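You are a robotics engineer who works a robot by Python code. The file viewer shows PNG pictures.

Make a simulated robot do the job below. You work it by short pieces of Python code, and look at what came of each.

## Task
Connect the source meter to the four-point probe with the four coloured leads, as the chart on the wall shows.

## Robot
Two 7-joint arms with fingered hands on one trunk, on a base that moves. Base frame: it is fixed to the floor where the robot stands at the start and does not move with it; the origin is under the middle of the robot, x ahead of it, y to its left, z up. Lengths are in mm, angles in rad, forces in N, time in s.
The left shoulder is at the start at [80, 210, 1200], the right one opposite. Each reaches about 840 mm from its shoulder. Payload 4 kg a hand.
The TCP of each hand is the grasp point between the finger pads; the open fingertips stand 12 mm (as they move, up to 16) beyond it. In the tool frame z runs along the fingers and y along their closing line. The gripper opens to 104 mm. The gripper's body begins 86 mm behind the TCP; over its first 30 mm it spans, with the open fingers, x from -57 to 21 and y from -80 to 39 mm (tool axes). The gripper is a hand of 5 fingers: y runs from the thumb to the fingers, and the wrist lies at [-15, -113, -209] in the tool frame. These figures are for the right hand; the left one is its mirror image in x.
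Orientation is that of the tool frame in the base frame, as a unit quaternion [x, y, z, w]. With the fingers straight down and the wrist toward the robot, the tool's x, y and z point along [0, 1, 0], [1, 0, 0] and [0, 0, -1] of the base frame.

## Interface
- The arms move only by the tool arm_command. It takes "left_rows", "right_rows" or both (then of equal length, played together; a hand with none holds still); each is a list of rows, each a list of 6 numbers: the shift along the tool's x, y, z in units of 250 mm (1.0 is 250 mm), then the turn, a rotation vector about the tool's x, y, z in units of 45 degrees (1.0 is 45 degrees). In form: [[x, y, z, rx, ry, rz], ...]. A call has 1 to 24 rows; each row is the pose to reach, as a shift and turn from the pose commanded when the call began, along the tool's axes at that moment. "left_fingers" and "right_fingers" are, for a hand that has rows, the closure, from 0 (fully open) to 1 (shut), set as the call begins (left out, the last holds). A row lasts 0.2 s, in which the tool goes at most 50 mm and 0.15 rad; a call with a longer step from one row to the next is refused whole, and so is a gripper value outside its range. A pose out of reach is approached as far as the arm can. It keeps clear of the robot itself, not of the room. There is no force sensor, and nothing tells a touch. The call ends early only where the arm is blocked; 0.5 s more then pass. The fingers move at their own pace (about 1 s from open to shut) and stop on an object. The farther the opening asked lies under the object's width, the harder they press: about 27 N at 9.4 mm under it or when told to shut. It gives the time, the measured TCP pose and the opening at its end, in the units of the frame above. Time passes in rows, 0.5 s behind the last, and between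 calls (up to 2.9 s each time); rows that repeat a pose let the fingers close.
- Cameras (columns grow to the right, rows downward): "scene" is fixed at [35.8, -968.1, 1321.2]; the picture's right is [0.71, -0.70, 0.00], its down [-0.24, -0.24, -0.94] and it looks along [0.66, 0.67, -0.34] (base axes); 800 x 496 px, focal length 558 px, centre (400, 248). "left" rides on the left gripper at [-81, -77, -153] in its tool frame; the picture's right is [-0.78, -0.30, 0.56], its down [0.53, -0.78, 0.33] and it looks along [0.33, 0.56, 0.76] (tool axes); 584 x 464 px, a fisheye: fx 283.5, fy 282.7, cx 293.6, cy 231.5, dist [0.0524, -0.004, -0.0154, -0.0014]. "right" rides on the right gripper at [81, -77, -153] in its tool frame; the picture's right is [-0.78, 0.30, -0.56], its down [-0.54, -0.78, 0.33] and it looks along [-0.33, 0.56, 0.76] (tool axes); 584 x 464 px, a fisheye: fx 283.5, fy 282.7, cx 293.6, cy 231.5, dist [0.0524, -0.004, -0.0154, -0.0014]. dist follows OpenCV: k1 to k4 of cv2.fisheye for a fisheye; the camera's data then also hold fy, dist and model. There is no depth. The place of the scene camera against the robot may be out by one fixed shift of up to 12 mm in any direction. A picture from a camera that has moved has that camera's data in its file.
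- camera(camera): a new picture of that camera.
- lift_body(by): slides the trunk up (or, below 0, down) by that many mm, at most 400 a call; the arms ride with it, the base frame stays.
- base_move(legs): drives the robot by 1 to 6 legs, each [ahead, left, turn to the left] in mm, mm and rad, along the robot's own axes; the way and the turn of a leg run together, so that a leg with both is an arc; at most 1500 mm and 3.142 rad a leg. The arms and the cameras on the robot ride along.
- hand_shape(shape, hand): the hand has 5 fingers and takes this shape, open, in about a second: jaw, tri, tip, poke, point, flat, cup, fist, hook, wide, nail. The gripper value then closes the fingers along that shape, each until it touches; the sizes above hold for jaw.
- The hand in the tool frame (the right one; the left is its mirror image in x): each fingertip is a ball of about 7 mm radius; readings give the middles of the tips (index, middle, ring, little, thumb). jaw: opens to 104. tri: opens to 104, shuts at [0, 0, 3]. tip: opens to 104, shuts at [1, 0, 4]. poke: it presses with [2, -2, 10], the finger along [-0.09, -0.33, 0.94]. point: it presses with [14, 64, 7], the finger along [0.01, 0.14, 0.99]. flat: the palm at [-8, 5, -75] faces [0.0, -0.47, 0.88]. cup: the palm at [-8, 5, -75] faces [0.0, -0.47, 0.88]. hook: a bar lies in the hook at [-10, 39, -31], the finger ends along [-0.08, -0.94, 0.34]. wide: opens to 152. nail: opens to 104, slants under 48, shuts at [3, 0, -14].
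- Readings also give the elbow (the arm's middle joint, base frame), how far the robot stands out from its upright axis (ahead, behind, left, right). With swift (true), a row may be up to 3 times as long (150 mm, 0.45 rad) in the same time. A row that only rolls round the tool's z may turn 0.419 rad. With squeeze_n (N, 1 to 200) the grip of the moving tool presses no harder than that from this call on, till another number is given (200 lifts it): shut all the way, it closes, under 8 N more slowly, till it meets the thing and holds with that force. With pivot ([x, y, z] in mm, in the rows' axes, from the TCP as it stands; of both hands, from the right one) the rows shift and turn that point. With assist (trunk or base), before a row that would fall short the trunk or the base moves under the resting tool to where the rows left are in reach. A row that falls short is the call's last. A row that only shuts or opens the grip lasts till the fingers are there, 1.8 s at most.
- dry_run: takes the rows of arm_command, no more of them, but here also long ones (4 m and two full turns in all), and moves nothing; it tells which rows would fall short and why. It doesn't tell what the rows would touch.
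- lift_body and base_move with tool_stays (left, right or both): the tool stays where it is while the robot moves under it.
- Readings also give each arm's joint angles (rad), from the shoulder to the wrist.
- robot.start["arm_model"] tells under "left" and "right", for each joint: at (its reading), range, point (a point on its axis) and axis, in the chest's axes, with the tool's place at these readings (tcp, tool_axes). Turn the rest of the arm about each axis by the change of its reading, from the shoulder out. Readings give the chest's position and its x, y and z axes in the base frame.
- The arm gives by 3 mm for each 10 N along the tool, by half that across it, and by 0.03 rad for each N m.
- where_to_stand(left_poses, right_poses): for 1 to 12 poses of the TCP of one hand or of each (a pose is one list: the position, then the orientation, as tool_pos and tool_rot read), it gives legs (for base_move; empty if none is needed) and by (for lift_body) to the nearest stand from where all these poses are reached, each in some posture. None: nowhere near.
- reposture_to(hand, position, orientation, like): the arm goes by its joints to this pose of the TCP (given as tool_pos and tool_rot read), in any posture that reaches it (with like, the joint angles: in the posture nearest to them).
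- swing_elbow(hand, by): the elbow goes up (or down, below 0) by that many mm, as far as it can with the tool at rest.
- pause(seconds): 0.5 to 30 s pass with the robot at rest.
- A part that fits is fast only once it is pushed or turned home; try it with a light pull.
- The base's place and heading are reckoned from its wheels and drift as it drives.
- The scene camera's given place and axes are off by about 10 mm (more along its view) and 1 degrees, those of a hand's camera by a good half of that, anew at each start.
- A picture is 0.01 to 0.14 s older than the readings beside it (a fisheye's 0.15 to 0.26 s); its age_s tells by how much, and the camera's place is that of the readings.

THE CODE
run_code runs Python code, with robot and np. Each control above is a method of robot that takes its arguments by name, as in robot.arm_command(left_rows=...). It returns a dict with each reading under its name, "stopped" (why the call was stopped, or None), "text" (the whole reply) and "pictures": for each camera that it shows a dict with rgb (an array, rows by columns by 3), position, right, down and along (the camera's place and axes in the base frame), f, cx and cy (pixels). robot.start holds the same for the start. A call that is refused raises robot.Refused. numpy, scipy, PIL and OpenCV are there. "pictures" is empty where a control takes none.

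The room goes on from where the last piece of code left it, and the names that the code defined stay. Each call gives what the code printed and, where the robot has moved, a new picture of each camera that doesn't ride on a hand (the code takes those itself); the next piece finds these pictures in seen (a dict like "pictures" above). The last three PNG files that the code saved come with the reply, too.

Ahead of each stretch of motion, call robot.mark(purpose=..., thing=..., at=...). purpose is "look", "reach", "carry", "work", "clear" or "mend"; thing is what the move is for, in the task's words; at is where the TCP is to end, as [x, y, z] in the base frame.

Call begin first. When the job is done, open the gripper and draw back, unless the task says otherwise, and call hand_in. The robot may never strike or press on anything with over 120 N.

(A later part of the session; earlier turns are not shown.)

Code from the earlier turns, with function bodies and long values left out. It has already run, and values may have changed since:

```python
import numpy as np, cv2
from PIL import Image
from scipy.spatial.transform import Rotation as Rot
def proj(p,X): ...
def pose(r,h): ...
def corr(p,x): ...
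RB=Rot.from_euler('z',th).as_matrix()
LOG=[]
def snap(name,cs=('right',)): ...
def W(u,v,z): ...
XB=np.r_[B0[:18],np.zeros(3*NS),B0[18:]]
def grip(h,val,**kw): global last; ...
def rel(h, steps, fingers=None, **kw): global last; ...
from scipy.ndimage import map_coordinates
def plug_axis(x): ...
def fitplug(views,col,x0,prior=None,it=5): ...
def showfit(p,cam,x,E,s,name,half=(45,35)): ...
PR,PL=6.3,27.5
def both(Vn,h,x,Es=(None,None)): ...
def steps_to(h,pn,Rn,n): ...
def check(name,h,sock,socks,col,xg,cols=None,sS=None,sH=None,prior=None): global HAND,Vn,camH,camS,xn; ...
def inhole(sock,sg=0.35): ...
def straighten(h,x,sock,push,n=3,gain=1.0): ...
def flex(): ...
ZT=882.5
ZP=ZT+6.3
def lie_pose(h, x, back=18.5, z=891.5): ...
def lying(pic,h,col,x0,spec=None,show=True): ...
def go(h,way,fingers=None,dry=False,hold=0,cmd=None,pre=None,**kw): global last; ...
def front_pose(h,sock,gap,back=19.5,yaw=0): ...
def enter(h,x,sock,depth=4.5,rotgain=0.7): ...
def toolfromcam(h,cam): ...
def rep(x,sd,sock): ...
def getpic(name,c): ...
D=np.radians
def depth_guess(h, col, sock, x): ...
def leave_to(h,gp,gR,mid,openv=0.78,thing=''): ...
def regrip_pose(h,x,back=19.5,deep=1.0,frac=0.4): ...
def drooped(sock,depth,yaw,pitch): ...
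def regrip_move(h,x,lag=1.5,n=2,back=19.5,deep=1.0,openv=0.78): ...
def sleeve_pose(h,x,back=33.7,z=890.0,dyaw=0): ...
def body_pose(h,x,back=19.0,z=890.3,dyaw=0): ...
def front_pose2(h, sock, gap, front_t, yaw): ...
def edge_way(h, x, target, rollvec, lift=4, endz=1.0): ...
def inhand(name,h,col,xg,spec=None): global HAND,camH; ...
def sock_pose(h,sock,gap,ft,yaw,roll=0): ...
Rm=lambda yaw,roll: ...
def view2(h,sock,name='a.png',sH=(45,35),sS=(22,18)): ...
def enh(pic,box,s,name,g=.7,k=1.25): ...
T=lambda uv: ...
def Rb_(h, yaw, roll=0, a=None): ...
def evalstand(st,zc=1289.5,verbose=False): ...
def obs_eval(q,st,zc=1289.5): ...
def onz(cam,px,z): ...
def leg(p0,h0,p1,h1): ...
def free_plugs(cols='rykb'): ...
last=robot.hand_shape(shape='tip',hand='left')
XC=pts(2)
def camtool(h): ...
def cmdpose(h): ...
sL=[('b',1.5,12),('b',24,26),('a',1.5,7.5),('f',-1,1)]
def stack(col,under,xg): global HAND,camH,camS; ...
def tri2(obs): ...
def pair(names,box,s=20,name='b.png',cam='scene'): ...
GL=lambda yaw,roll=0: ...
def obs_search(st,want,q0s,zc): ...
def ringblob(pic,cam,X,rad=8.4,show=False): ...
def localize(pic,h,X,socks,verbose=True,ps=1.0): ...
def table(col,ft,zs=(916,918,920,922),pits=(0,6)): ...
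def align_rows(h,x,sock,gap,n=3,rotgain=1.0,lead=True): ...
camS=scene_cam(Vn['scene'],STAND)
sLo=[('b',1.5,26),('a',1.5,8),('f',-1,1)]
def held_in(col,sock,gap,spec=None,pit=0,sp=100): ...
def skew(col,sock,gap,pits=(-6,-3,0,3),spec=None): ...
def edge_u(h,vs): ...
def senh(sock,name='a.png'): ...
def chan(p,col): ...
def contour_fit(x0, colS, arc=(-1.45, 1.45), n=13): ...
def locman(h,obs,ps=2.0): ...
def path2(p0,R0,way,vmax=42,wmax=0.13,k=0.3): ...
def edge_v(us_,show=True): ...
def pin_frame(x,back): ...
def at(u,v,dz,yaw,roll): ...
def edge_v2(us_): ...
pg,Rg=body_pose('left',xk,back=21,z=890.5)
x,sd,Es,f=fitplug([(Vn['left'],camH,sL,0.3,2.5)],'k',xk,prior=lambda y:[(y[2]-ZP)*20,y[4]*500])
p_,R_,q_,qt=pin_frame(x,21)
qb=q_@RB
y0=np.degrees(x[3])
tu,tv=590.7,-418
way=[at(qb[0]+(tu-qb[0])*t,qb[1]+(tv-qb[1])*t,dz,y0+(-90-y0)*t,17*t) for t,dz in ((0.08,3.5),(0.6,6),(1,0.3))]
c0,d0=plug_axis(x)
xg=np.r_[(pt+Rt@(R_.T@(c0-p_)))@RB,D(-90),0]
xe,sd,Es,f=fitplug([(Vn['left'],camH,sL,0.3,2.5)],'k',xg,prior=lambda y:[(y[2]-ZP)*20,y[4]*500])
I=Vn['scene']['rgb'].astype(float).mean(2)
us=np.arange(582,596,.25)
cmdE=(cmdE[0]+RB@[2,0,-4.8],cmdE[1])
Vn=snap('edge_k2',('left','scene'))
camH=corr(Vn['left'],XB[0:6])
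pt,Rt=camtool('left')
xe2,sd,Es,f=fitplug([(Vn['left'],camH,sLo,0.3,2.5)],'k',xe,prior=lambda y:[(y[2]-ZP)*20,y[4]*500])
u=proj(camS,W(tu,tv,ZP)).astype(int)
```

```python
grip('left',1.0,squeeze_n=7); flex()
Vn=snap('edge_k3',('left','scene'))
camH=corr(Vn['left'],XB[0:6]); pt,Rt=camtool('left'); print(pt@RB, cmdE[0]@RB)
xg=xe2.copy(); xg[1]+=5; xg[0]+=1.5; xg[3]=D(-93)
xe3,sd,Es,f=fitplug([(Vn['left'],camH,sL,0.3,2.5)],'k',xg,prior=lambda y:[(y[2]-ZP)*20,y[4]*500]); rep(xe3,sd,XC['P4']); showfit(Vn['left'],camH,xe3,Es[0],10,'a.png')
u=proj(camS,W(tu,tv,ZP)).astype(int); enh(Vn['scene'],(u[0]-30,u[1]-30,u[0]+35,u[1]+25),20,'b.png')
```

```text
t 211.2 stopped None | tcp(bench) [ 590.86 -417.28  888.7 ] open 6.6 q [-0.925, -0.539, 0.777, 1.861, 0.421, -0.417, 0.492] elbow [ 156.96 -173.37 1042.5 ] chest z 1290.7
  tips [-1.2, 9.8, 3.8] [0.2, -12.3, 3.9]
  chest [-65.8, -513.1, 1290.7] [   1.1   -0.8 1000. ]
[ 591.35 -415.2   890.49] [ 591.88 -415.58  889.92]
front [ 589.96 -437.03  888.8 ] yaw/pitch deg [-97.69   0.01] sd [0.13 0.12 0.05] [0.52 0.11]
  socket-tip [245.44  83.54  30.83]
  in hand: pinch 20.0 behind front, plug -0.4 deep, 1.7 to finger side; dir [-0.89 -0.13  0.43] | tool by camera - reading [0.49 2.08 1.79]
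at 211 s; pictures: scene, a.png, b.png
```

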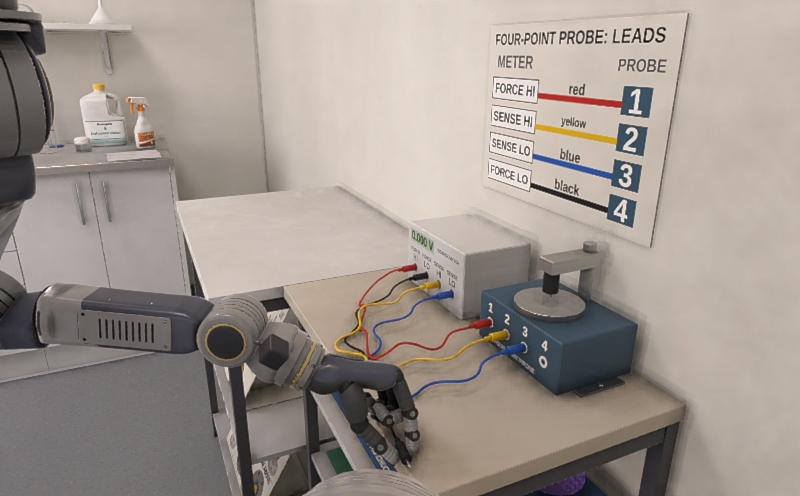

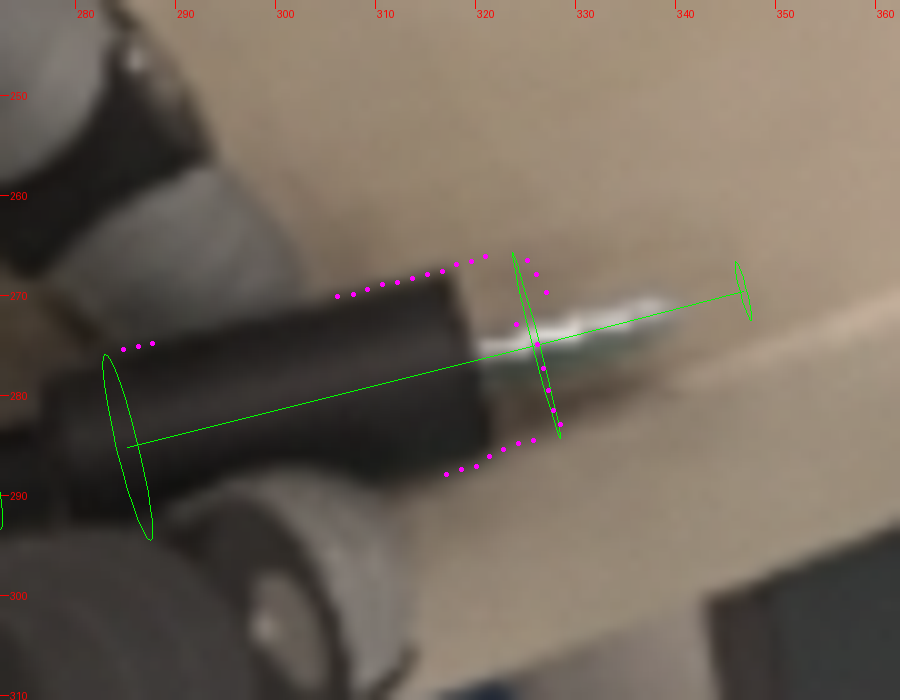

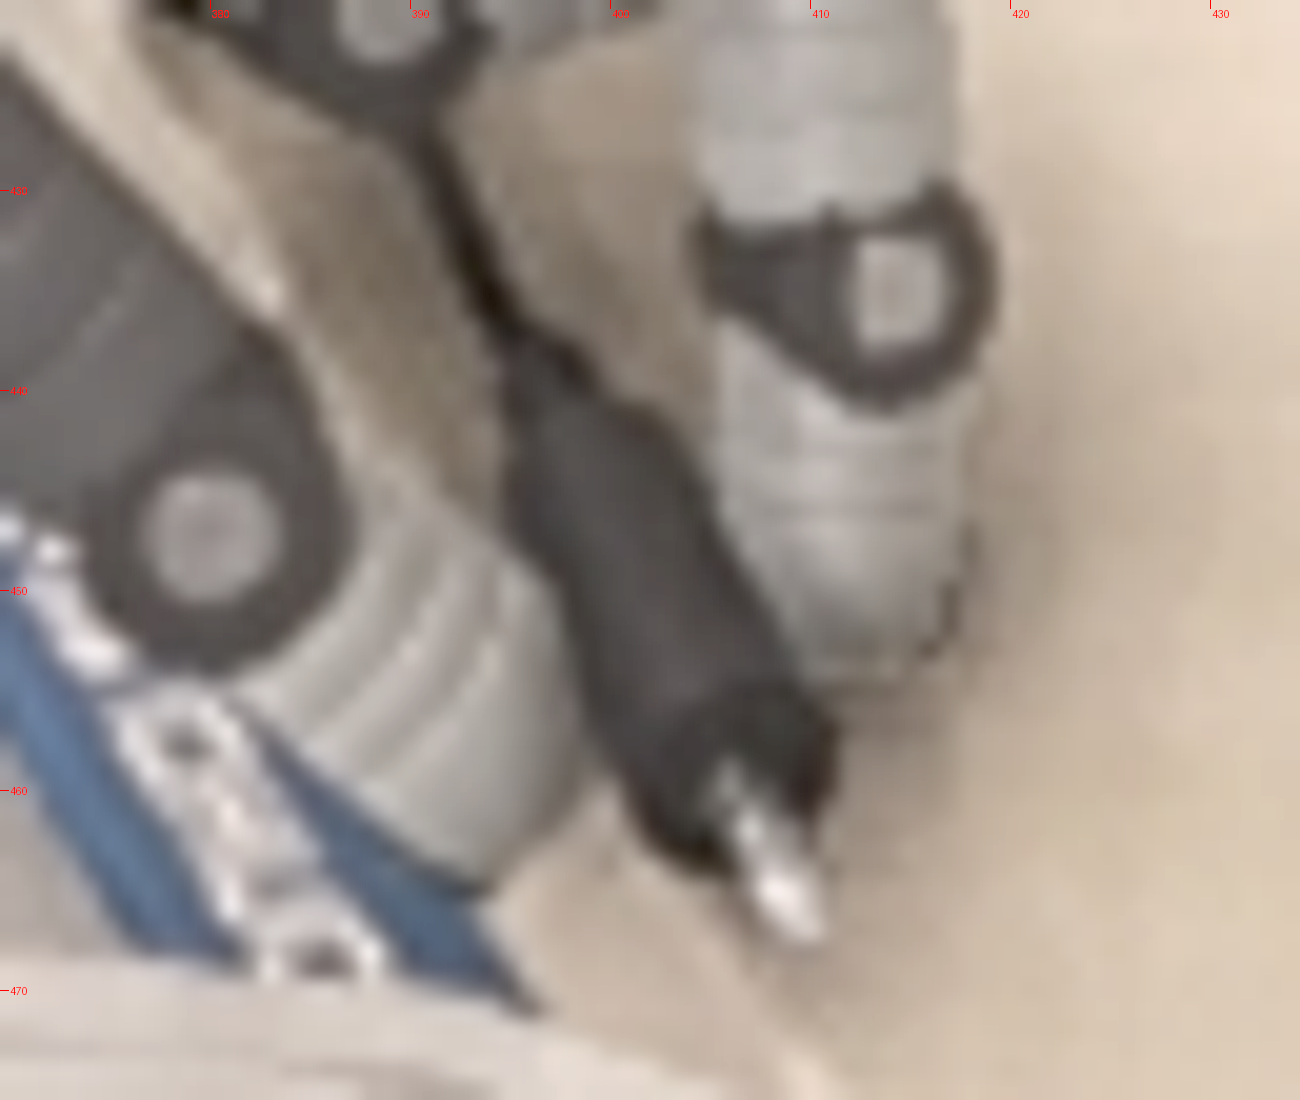

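```python
xg=xe3.copy(); xg[1]+=4.2; xg[0]+=.5
sK=[('b',1.5,9),('b',21,26),('a',1.5,5),('f',-1,1)]
xe3,sd,Es,f=fitplug([(Vn['left'],camH,sK,0.3,2.0)],'k',xg,prior=lambda y:[(y[2]-ZP)*20,y[4]*500]); rep(xe3,sd,XC['P4']); showfit(Vn['left'],camH,xe3,Es[0],10,'a.png')
pt,Rt=camtool('left'); c,d=plug_axis(xe3); ft=Rt.T@(c-pt); dt=Rt.T@d; print(ft,dt)
pS,RS=sock_pose('left','P4',12,ft,D(7),D(4)); print(pS@RB,(RS@dt)@RB)
pE,RE=cmdE
sl=lambda t:Rot.from_rotvec(Rot.from_matrix(RS@RE.T).as_rotvec()*t).as_matrix()@RE
way=[(pE+RB@[-.5,0,15],RE),(W(625,-410,935),sl(.25)),(W(700,-388,945),sl(.65)),(pS-RB@[22,0,-5],sl(.97)),(pS,RS)]
go('left',way,cmd=cmdE,dry=True,vmax=30)
```

```text
front [ 590.38 -432.89  888.8 ] yaw/pitch deg [-97.17  -0.  ] sd [0.14 0.08 0.05] [0.62 0.11]
  socket-tip [244.89  79.41  30.83]
  in hand: pinch 15.9 behind front, plug -0.4 deep, 1.4 to finger side; dir [-0.89 -0.12  0.43] | tool by camera - reading [0.49 2.08 1.79]
[-14.99  -1.42   9.49] [-0.89 -0.12  0.43]
[ 789.79 -368.21  920.92] [ 1.   -0.    0.04]
17 every row is in reach
left fingertips at the last pose, as now bent (base frame): [[624.0, -603.0, 915.0], [586.0, -612.0, 959.0], [568.0, -611.0, 958.0], [555.0, -608.0, 958.0], [618.0, -624.0, 914.0]]
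at 211 s; pictures: scene, a.png
```

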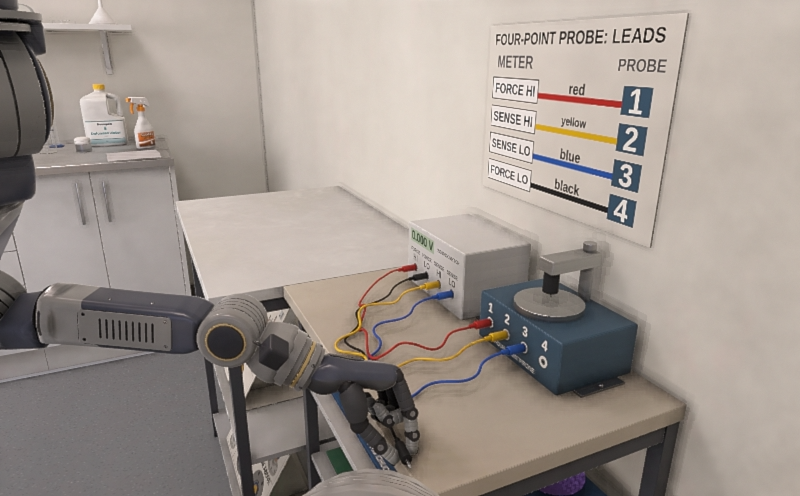

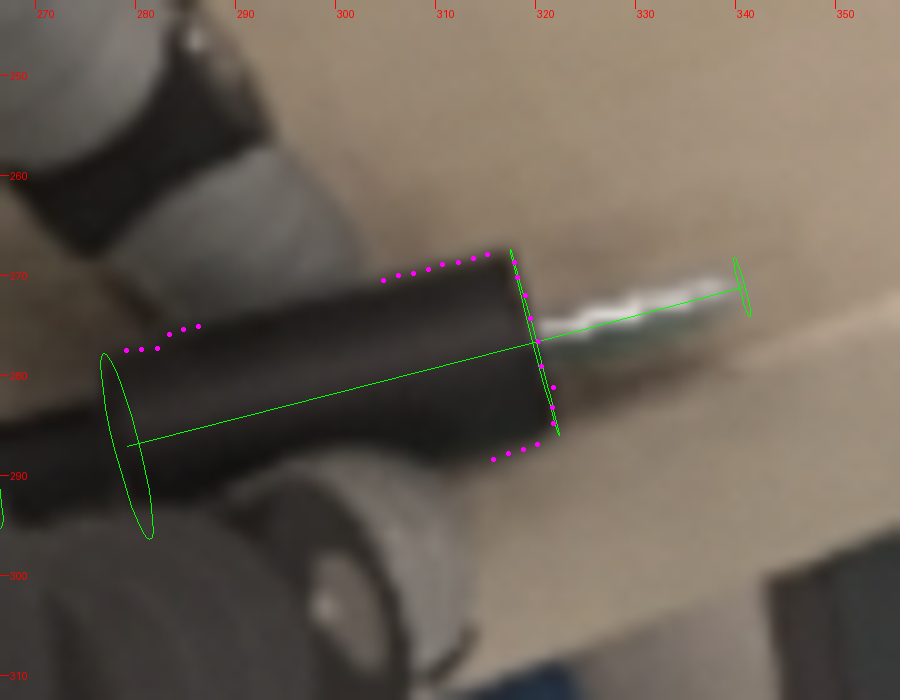

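```python
robot.mark(purpose='carry',thing='black plug to probe socket 4',at=list(map(float,pS)))
go('left',way,cmd=cmdE,vmax=30,squeeze_n=10); flex()
Vn=snap('pre_k2',('left','scene'))
view2('left','P4','a.png',sH=(50,40),sS=(26,20))
Image.fromarray(Vn['left']['rgb']).resize((1168,928),Image.LANCZOS).save('b.png')
```

```text
t 215.2 stopped None | tcp(bench) [ 788.67 -367.55  917.6 ] open 5.0 q [-0.328, 0.778, 0.414, 0.855, -1.136, -1.478, 2.145] elbow [ 398.76 -434.59 1059.7 ] chest z 1289.9
  tips [-1.1, 9.9, 4.8] [0.2, -12.3, 3.9]
  rows 17 err [-1.13  0.66 -3.32] [0.34 0.32 0.15]
  chest [-64.8, -513.7, 1289.9] [   1.8   -1.7 1000. ]
at 215 s; pictures: scene, b.png
```

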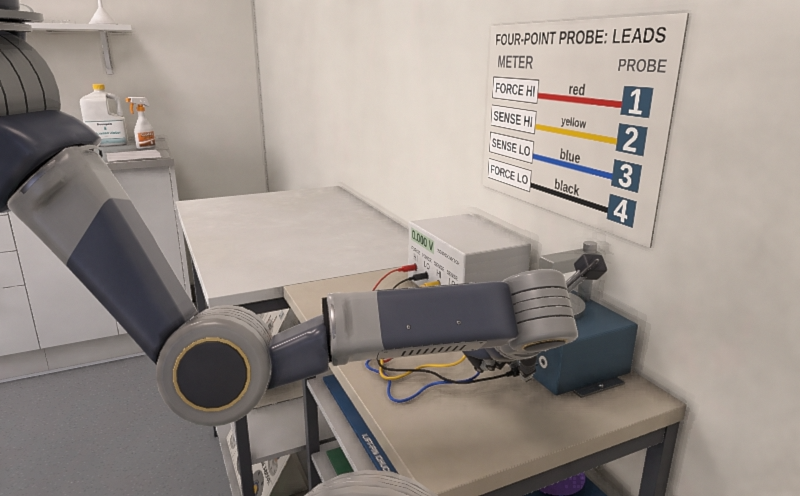

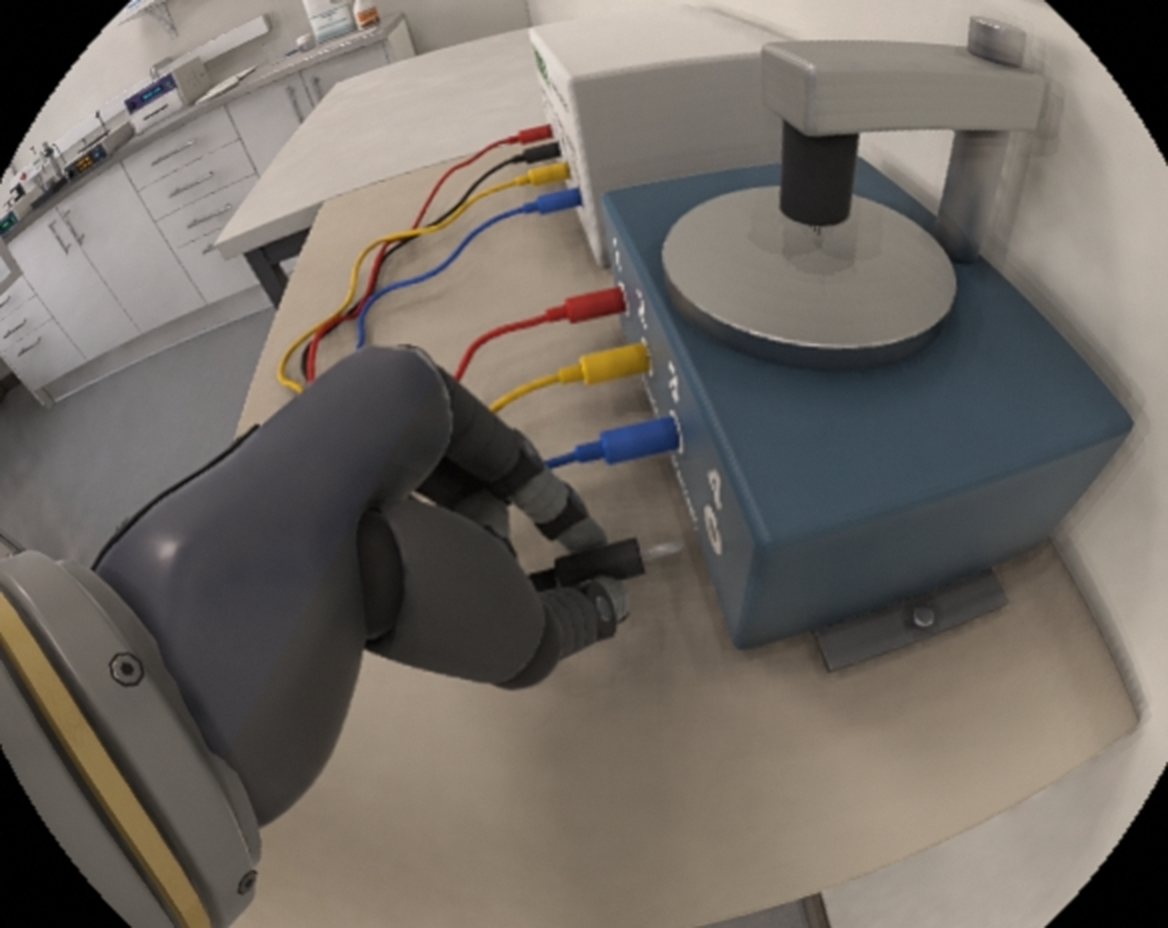

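```python
camH,_=localize(Vn['left'],'left',XC,['P4'],ps=1.5)
sL_old=sL; sL=sK
table('k',ft,zs=(917,919,921),pits=(0,6))
enh(Vn['left'],(265,245,370,310),12,'a.png'); 
u=proj(camS,XC['P4']).astype(int); print(proj(camS,XC['P4'])); enh(Vn['scene'],(u[0]-42,u[1]-12,u[0]+8,u[1]+20),32,'b.png',g=.45,k=1.3)
```

```text
area 104.66666666666667 96.16566055147996 shift [-4.39 -3.68]
cam shift [ 2.01 -2.67 -1.08] [-0.04  0.05  0.  ] res px [0.05 0.04]
tool [ 790.84 -370.29  919.93] prior front [ 808.57 -369.41  918.57]
917 0 [ 808.3 -368.9  917. ] yaw 1.7 cost 2.6 tip [ 822.3 -368.5  917. ] scene tip [536.5 365.1] front [528.5 367.5] rear [512.3 372.3] sleeve [506.6 374. ] tool [2.7 0.8 2. ]
917 6 [ 808.3 -368.9  917. ] yaw -1.8 cost 2.4 tip [ 822.2 -369.3  918.5] scene tip [536.9 364.5] front [528.5 367.5] rear [511.5 373.5] sleeve [505.5 375.7] tool [3.5 1.8 3.9]
919 0 [ 808.2 -370.   919. ] yaw 1.9 cost 3.9 tip [ 822.1 -369.5  919. ] scene tip [537.  364.2] front [529.  366.6] rear [512.9 371.5] sleeve [507.2 373.2] tool [ 1.9 -0.2  0. ]
919 6 [ 808.2 -370.   919. ] yaw -1.7 cost 3.1 tip [ 822.1 -370.4  920.5] scene tip [537.5 363.6] front [529.  366.6] rear [512.1 372.7] sleeve [506.1 374.8] tool [2.7 0.8 2. ]
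921 0 [ 808.  -371.1  921. ] yaw 2.1 cost 6.7 tip [ 822.  -370.6  921. ] scene tip [537.6 363.4] front [529.6 365.8] rear [513.4 370.7] sleeve [507.7 372.4] tool [ 1.2 -1.2 -1.9]
921 6 [ 808.1 -371.1  921. ] yaw -1.5 cost 5.3 tip [ 822.  -371.4  922.5] scene tip [538.1 362.7] front [529.6 365.8] rear [512.6 371.9] sleeve [506.7 374. ] tool [ 1.9 -0.2  0. ]
[542.71 361.29]
at 215 s; pictures: a.png, b.png
```

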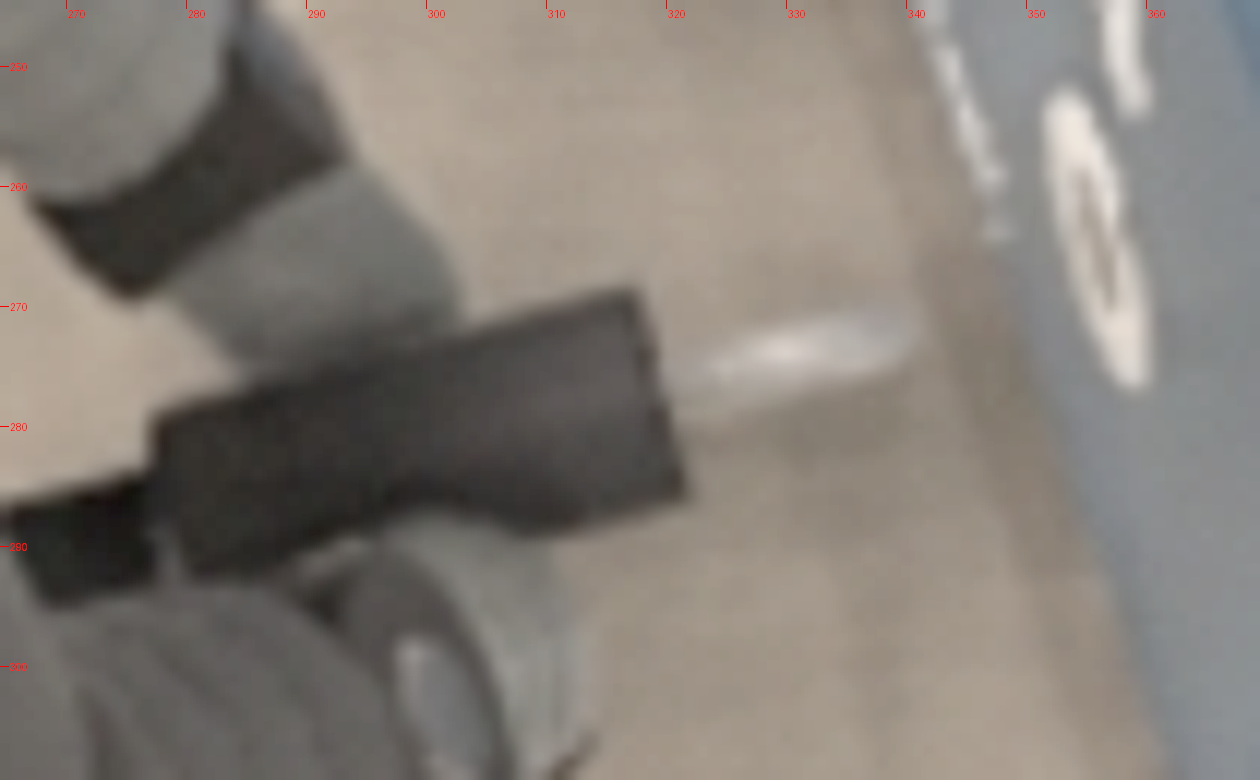

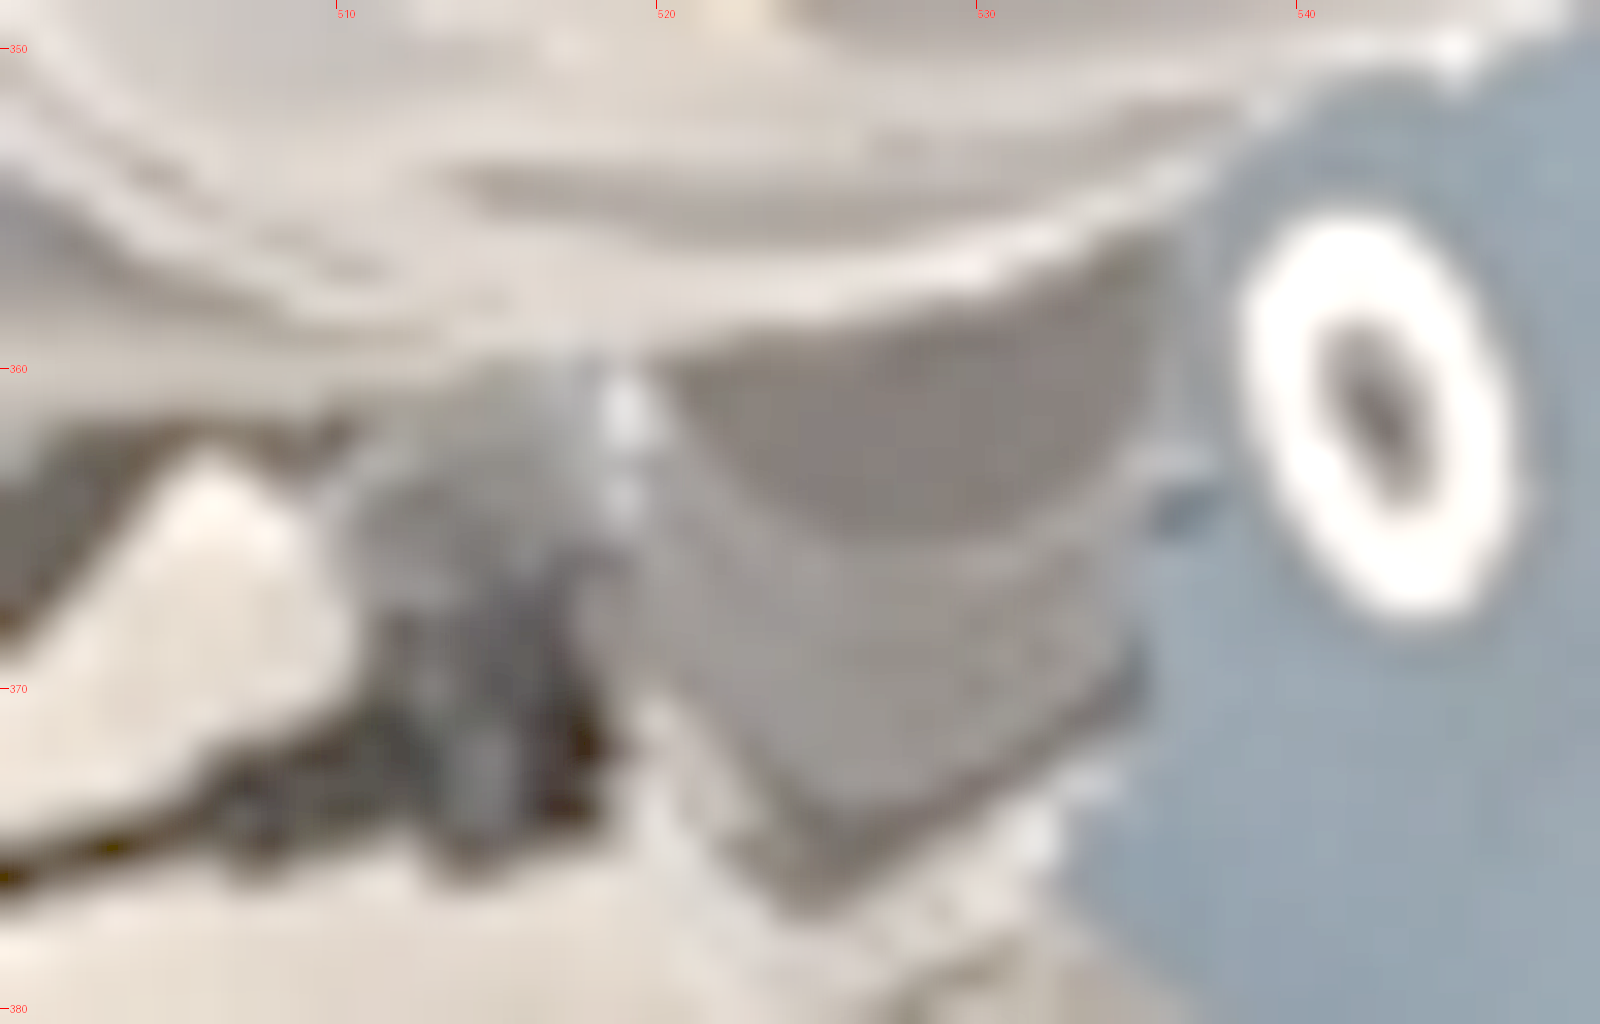

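```python
xn,sd,Es,f=fitplug([(Vn['left'],camH,sK,0.3,2.5)],'k',np.r_[808.2,-370,919.1,D(.7),D(2)],prior=lambda y:[(y[2]-919.1)*20,(y[4]-D(2))*500]); rep(xn,sd,XC['P4'])
robot.mark(purpose='work',thing='black plug into probe socket 4',at=list(map(float,pose(last,'left')[0]+RB@[25,2,0])))
enter('left',xn,'P4',depth=4,rotgain=.6)
Vn=snap('in_k2',('left','scene'))
enh(Vn['left'],(255,245,360,310),12,'a.png'); 
enh(Vn['scene'],(u[0]-37,u[1]-14,u[0]+13,u[1]+18),32,'b.png',g=.45,k=1.3)
```

```text
front [ 808.36 -370.02  919.1 ] yaw/pitch deg [0.64 2.  ] sd [0.08 0.1  0.05] [0.37 0.11]
  socket-tip [11.17  2.49  0.04]
  in hand: pinch 15.7 behind front, plug 0.2 deep, 0.7 to finger side; dir [-0.9  -0.11  0.43] | tool by camera - reading [ 2.17 -2.74  2.33]
align [15.19  2.71  0.7 ] [-0.    1.2  -0.39]
t 216.5 stopped None | tcp(bench) [ 803.11 -365.78  918.4 ] open 5.0 q [-0.286, 0.838, 0.408, 0.763, -1.138, -1.456, 2.138] elbow [ 416.46 -435.37 1074.9 ] chest z 1289.9
  tips [-1.1, 9.9, 4.8] [0.2, -12.3, 3.9]
  moved [14.45  1.77  0.8 ]
  chest [-65.1, -513.4, 1289.9] [   1.5   -1.6 1000. ]
at 217 s; pictures: scene, a.png, b.png
```

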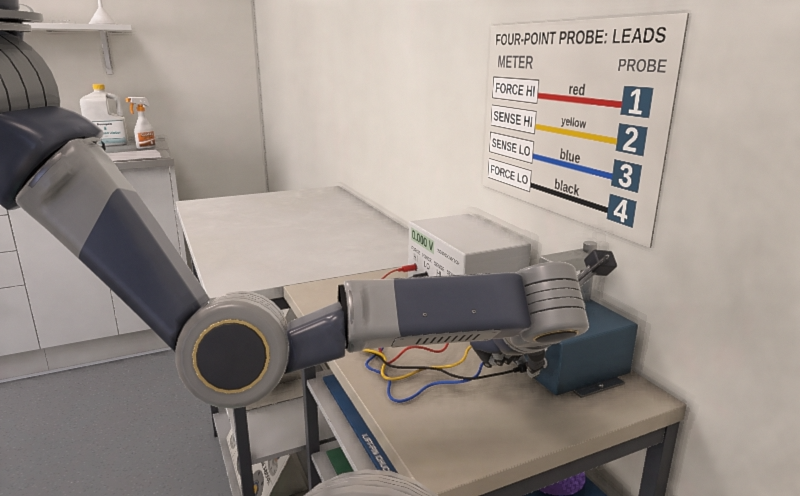

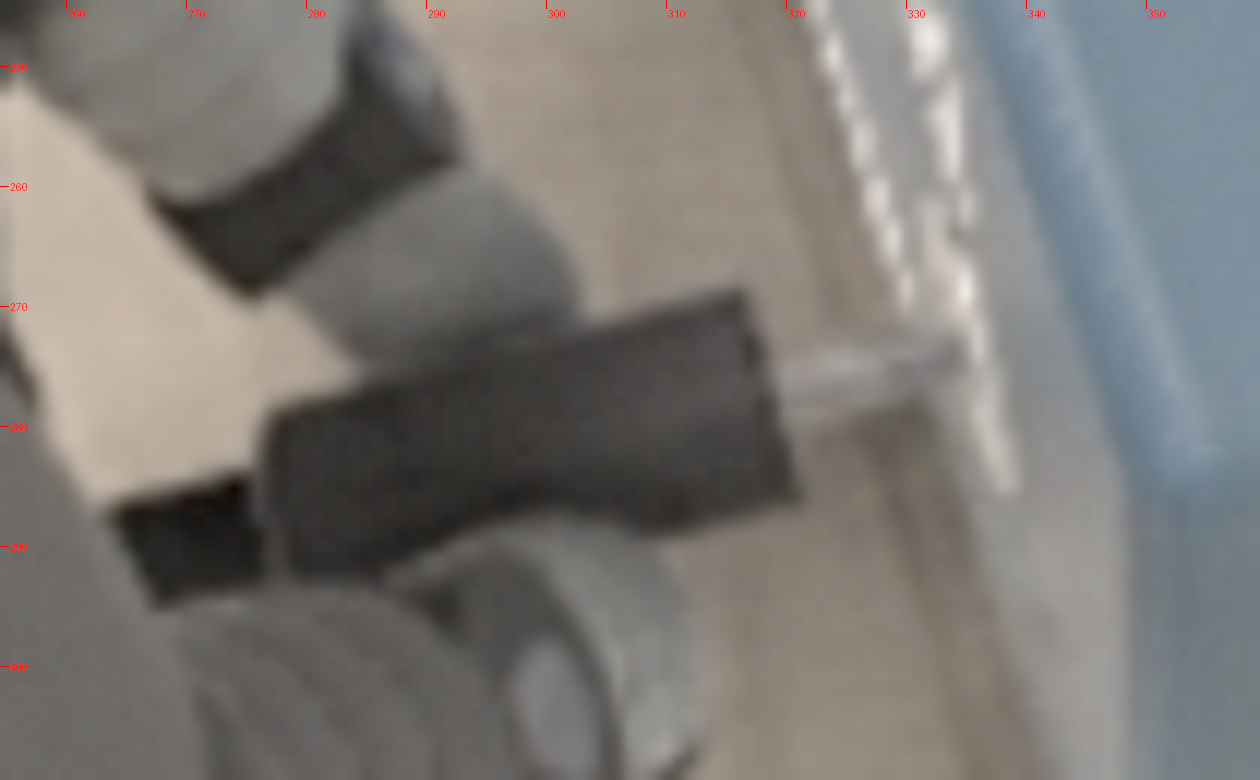

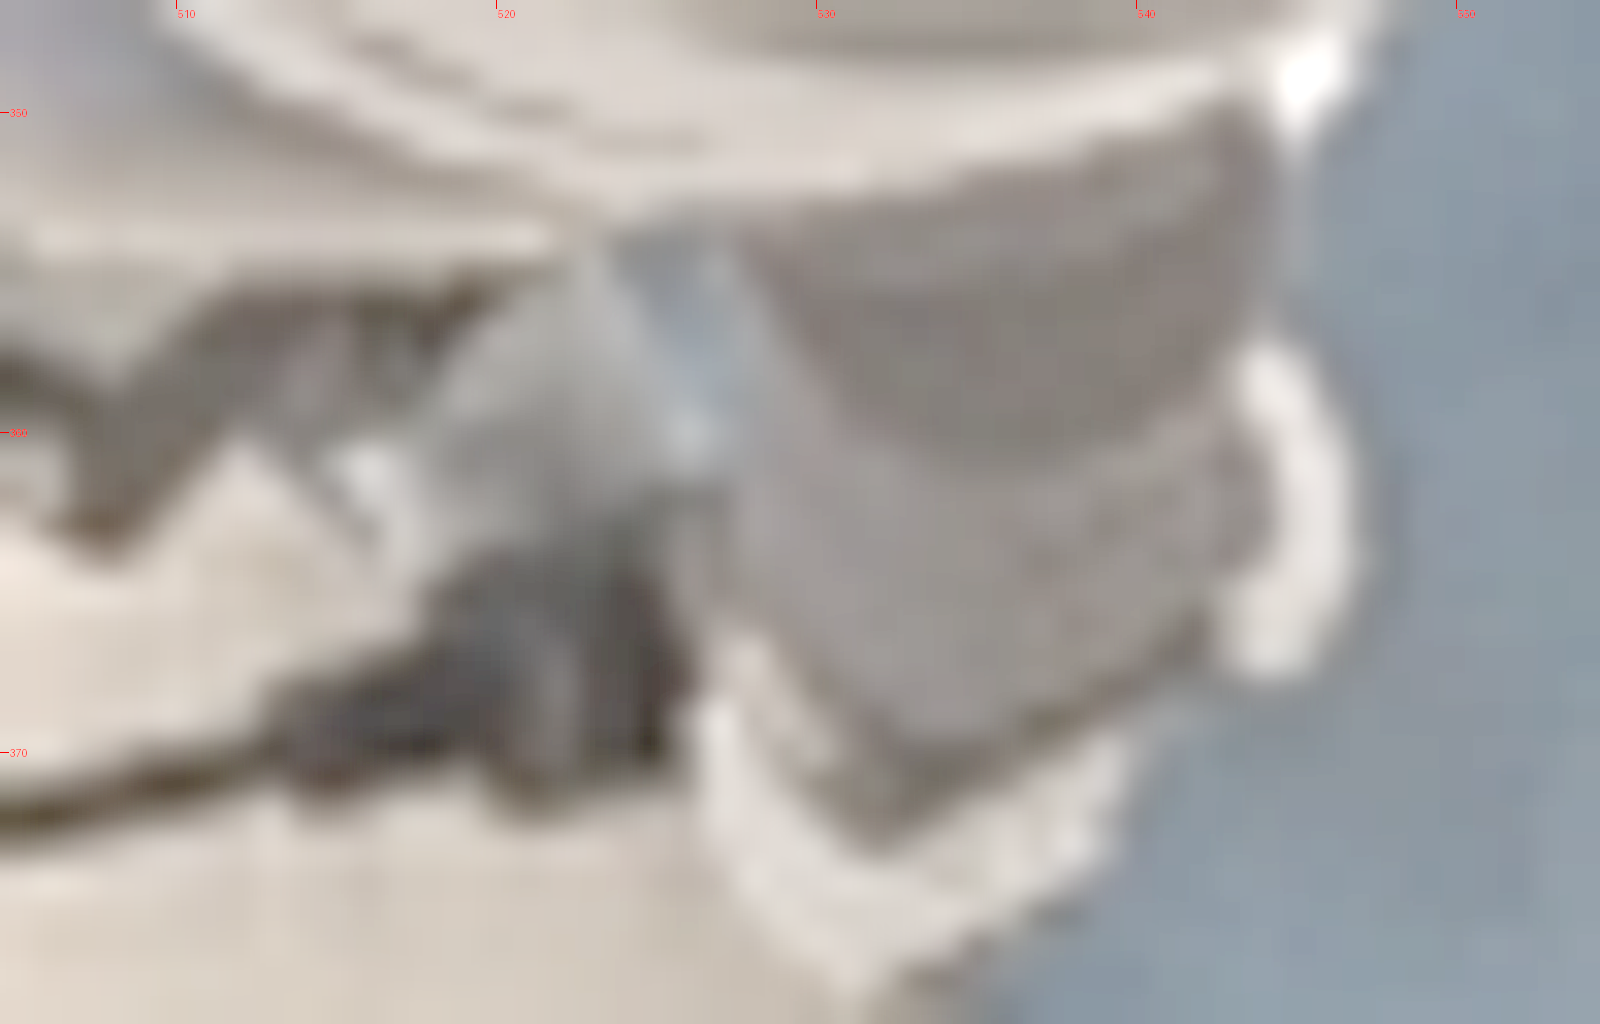

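```python
camH=locman('left',{'P4':(335.2,273.7)})
skew('k','P4',10,spec=sK)
pair(['pre_k2','in_k2'],(265,255,345,305),9,'a.png','left')
```

```text
-6 [ 822.  -367.8  920.9] yaw 3.6 cost 12.2 scene front [536.3 362.5] rear [521.  365.6] sleeve [515.6 366.7] tool [ 1.6 -1.3 -3.1]
-3 [ 822.4 -367.4  920.3] yaw 1.8 cost 8.2 scene front [536.3 362.7] rear [520.5 366.5] sleeve [514.9 367.8] tool [ 2.  -0.5 -1.4]
0 [ 822.7 -367.1  919.7] yaw 0.0 cost 6.7 scene front [536.3 362.9] rear [520.  367.3] sleeve [514.3 368.9] tool [2.4 0.2 0.2]
3 [ 822.7 -366.8  919.1] yaw -1.8 cost 5.7 scene front [536.1 363.1] rear [519.4 368.2] sleeve [513.5 369.9] tool [3.  1.  1.7]
at 217 s; pictures: a.png
```

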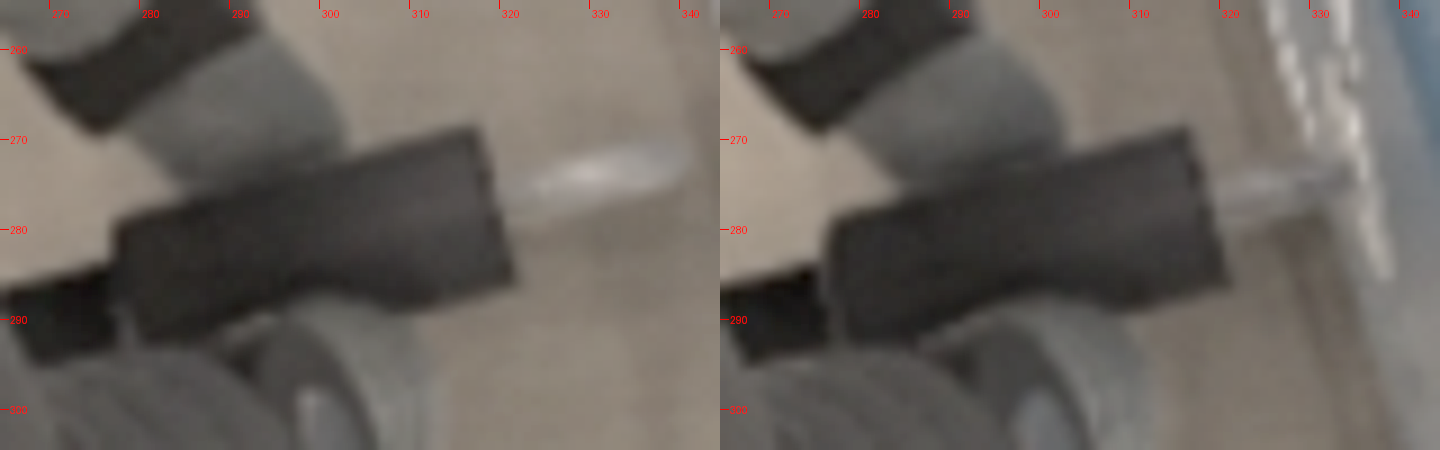

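```python
rel('left',[(1,0,0),(4,-.2,-.05,0,0,D(.3)),(7,-.4,-.1,0,0,D(.6)),(10,-.6,-.2,0,0,D(.9)),(12,-.7,-.25,0,0,D(1))],squeeze_n=23); flex()
Vn=snap('push_k2',('left','scene'))
enh(Vn['left'],(255,245,360,310),12,'a.png'); 
enh(Vn['scene'],(u[0]-37,u[1]-14,u[0]+13,u[1]+18),32,'b.png',g=.45,k=1.3)
```

```text
t 217.8 stopped None | tcp(bench) [ 809.22 -365.94  918.8 ] open 4.2 q [-0.258, 0.892, 0.403, 0.66, -1.152, -1.452, 2.185] elbow [ 428.58 -433.91 1086.  ] chest z 1289.2
  tips [-1.1, 9.9, 4.8] [2.3, -9.8, 1.8]
  moved [ 6.11 -0.15  0.4 ]
  chest [-67.9, -513.1, 1289.2] [  -0.7   -0.8 1000. ]
at 218 s; pictures: scene, a.png, b.png
```

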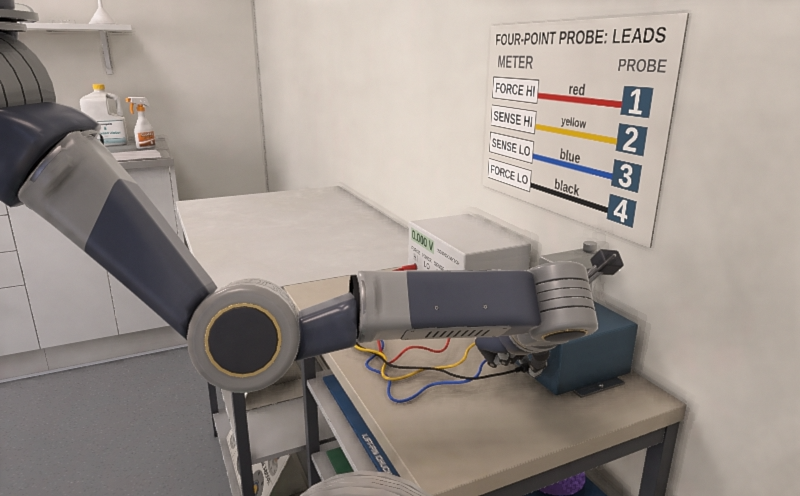

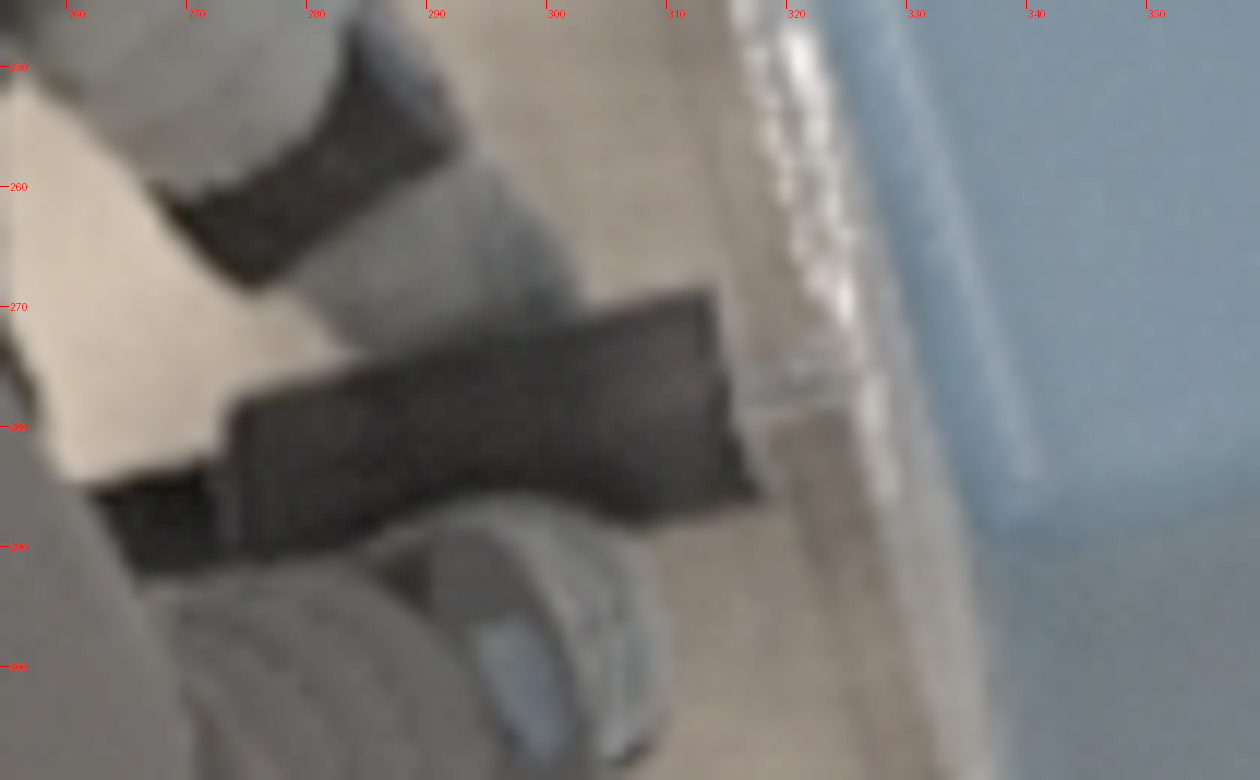

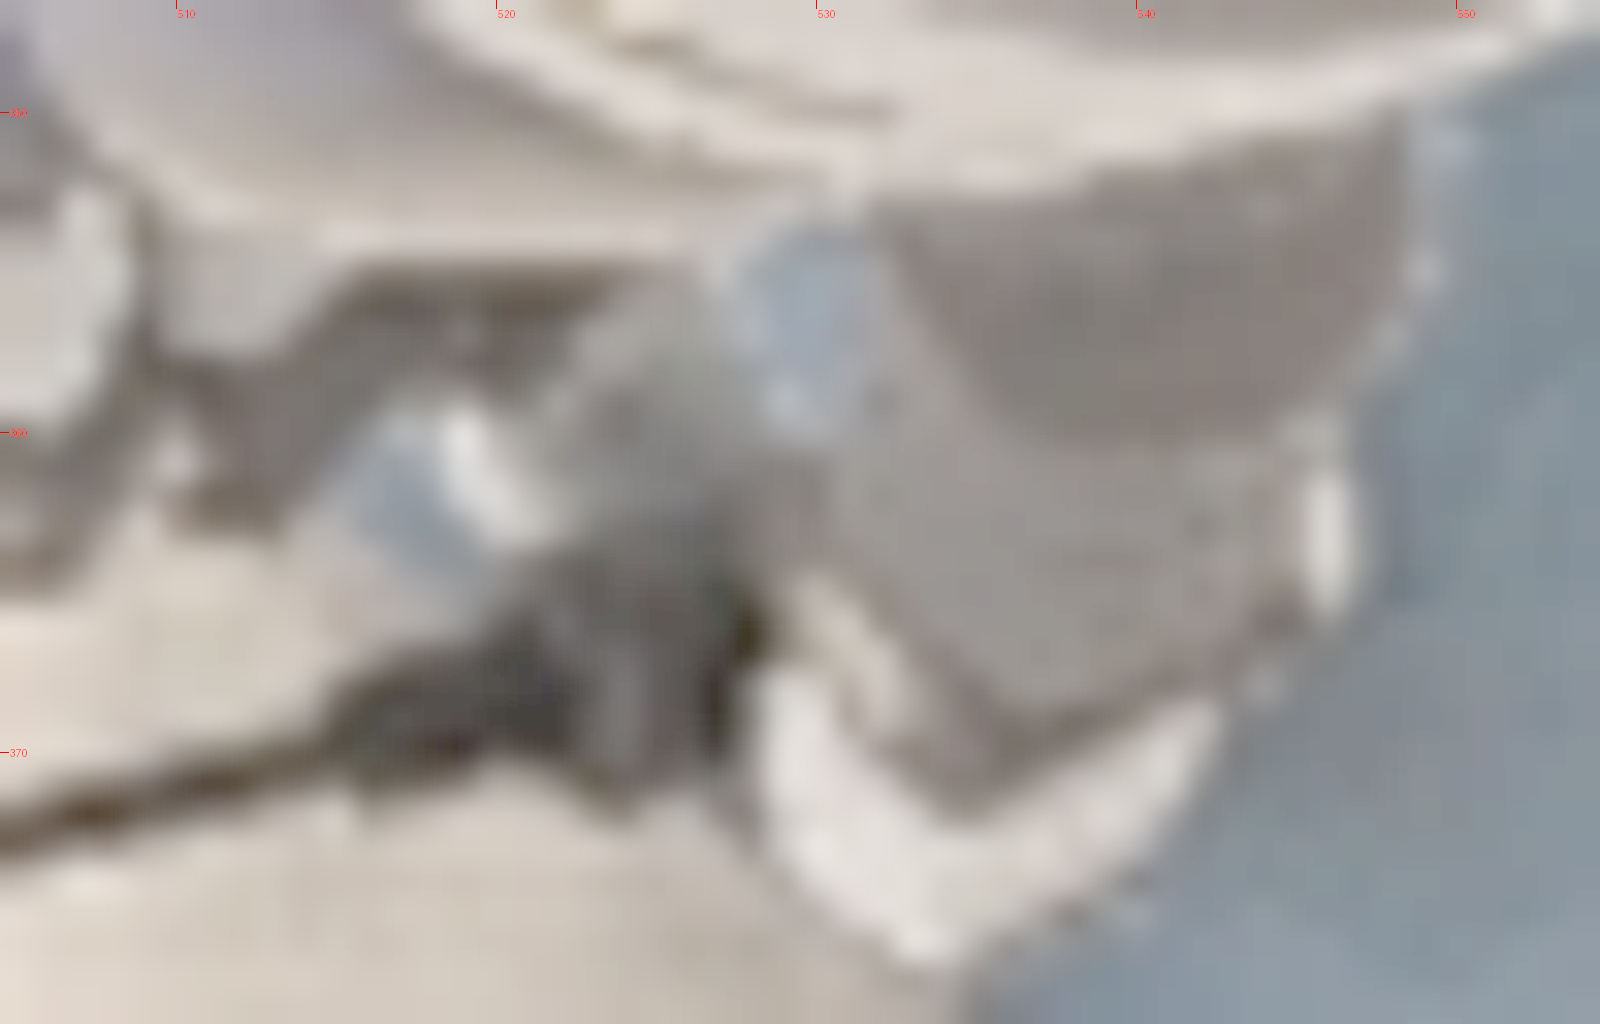

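```python
camH=locman('left',{'P4':(325.6,275.2)})
skew('k','P4',6.7,pits=(-3,0,3,6),spec=sK)
for g in (0,6.7):
    c=XC['P4']-RB@[g,0,0]; print(g,proj(camS,c-RB@[PL,0,0]).round(1),proj(camS,c-RB@[37,0,0]).round(1))
def orient(name):
    pc=[l for l in LOG if l[0]==name and l[1]=='left'][-1][2]; p,R=toolfromcam('left',corr(pc,XB[0:6])); return p@RB,R
pa,Ra=orient('in_k2'); pb,Rb=orient('push_k2'); print(pb-pa,np.degrees(Rot.from_matrix(Rb@Ra.T).as_rotvec()@RB))
pair(['in_k2','push_k2'],(260,250,340,310),9,'a.png','left')
```

```text
-3 [ 826.7 -367.5  920. ] yaw 1.7 cost 13.5 scene front [538.8 362.2] rear [523.1 365.9] sleeve [517.5 367.3] tool [ 3.  -0.1 -4.1]
0 [ 827.  -367.3  919.6] yaw -0.1 cost 10.5 scene front [538.9 362.3] rear [522.6 366.7] sleeve [516.9 368.2] tool [ 3.3  0.5 -2.7]
3 [ 826.6 -367.1  919.3] yaw -1.8 cost 11.0 scene front [538.6 362.5] rear [521.9 367.5] sleeve [516.1 369.3] tool [ 4.1  1.2 -1.5]
6 [ 826.3 -366.8  918.9] yaw -3.6 cost 10.1 scene front [538.2 362.7] rear [521.2 368.3] sleeve [515.3 370.3] tool [ 4.8  2.  -0.3]
0 [526.6 365.7] [520.9 367.2]
6.7 [522.6 366.8] [516.9 368.3]
[ 7.48  0.22 -1.91] [-0.05  0.28  1.27]
at 218 s; pictures: a.png
```

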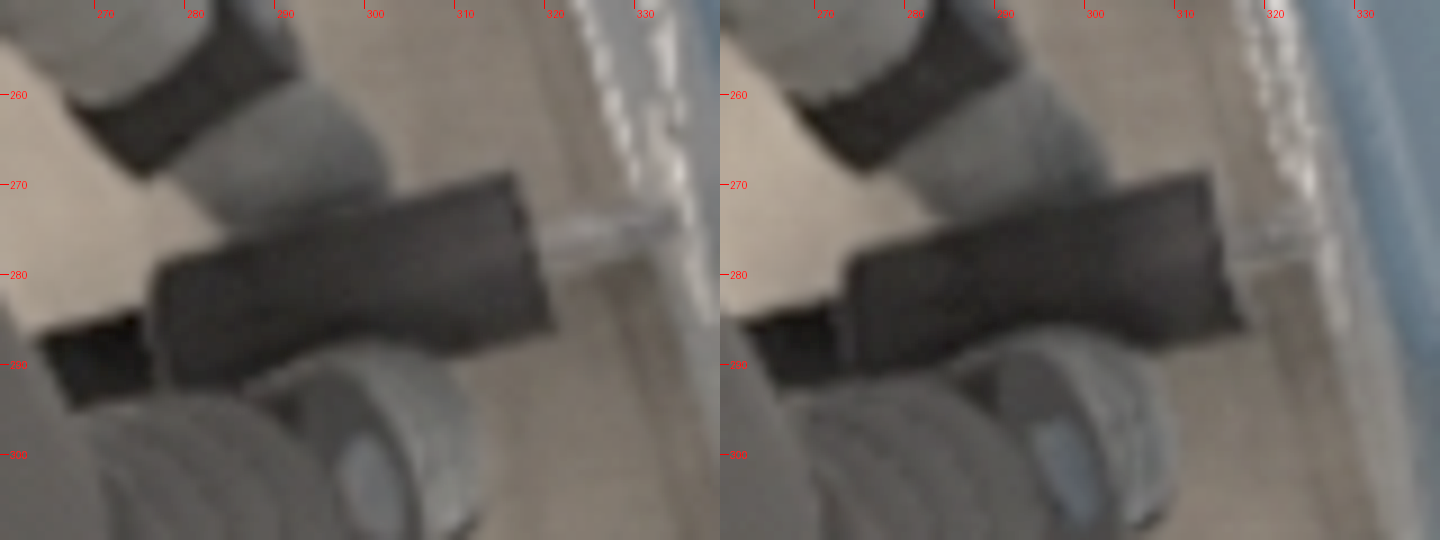

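```python
rel('left',[(0.5,-.7,1.2,0,0,D(.3)),(2,-1.2,1.9,0,0,D(.6)),(4,-1.4,2.0,0,0,D(.8)),(6,-1.5,2.1,0,0,D(1))],squeeze_n=23); flex()
Vn=snap('push_k3',('left','scene'))
enh(Vn['left'],(255,245,360,310),12,'a.png'); 
enh(Vn['scene'],(u[0]-37,u[1]-14,u[0]+13,u[1]+18),32,'b.png',g=.45,k=1.3)
```

```text
t 218.9 stopped None | tcp(bench) [ 815.57 -367.06  918.2 ] open 4.1 q [-0.239, 0.941, 0.398, 0.579, -1.162, -1.457, 2.22] elbow [ 442.74 -433.73 1099.8 ] chest z 1289.2
  tips [-1.2, 11.3, 4.4] [1.8, -8.5, 2.6]
  moved [ 6.35 -1.13 -0.6 ]
  chest [-67.5, -513.2, 1289.2] [  -0.5   -0.8 1000. ]
at 219 s; pictures: scene, a.png, b.png
```

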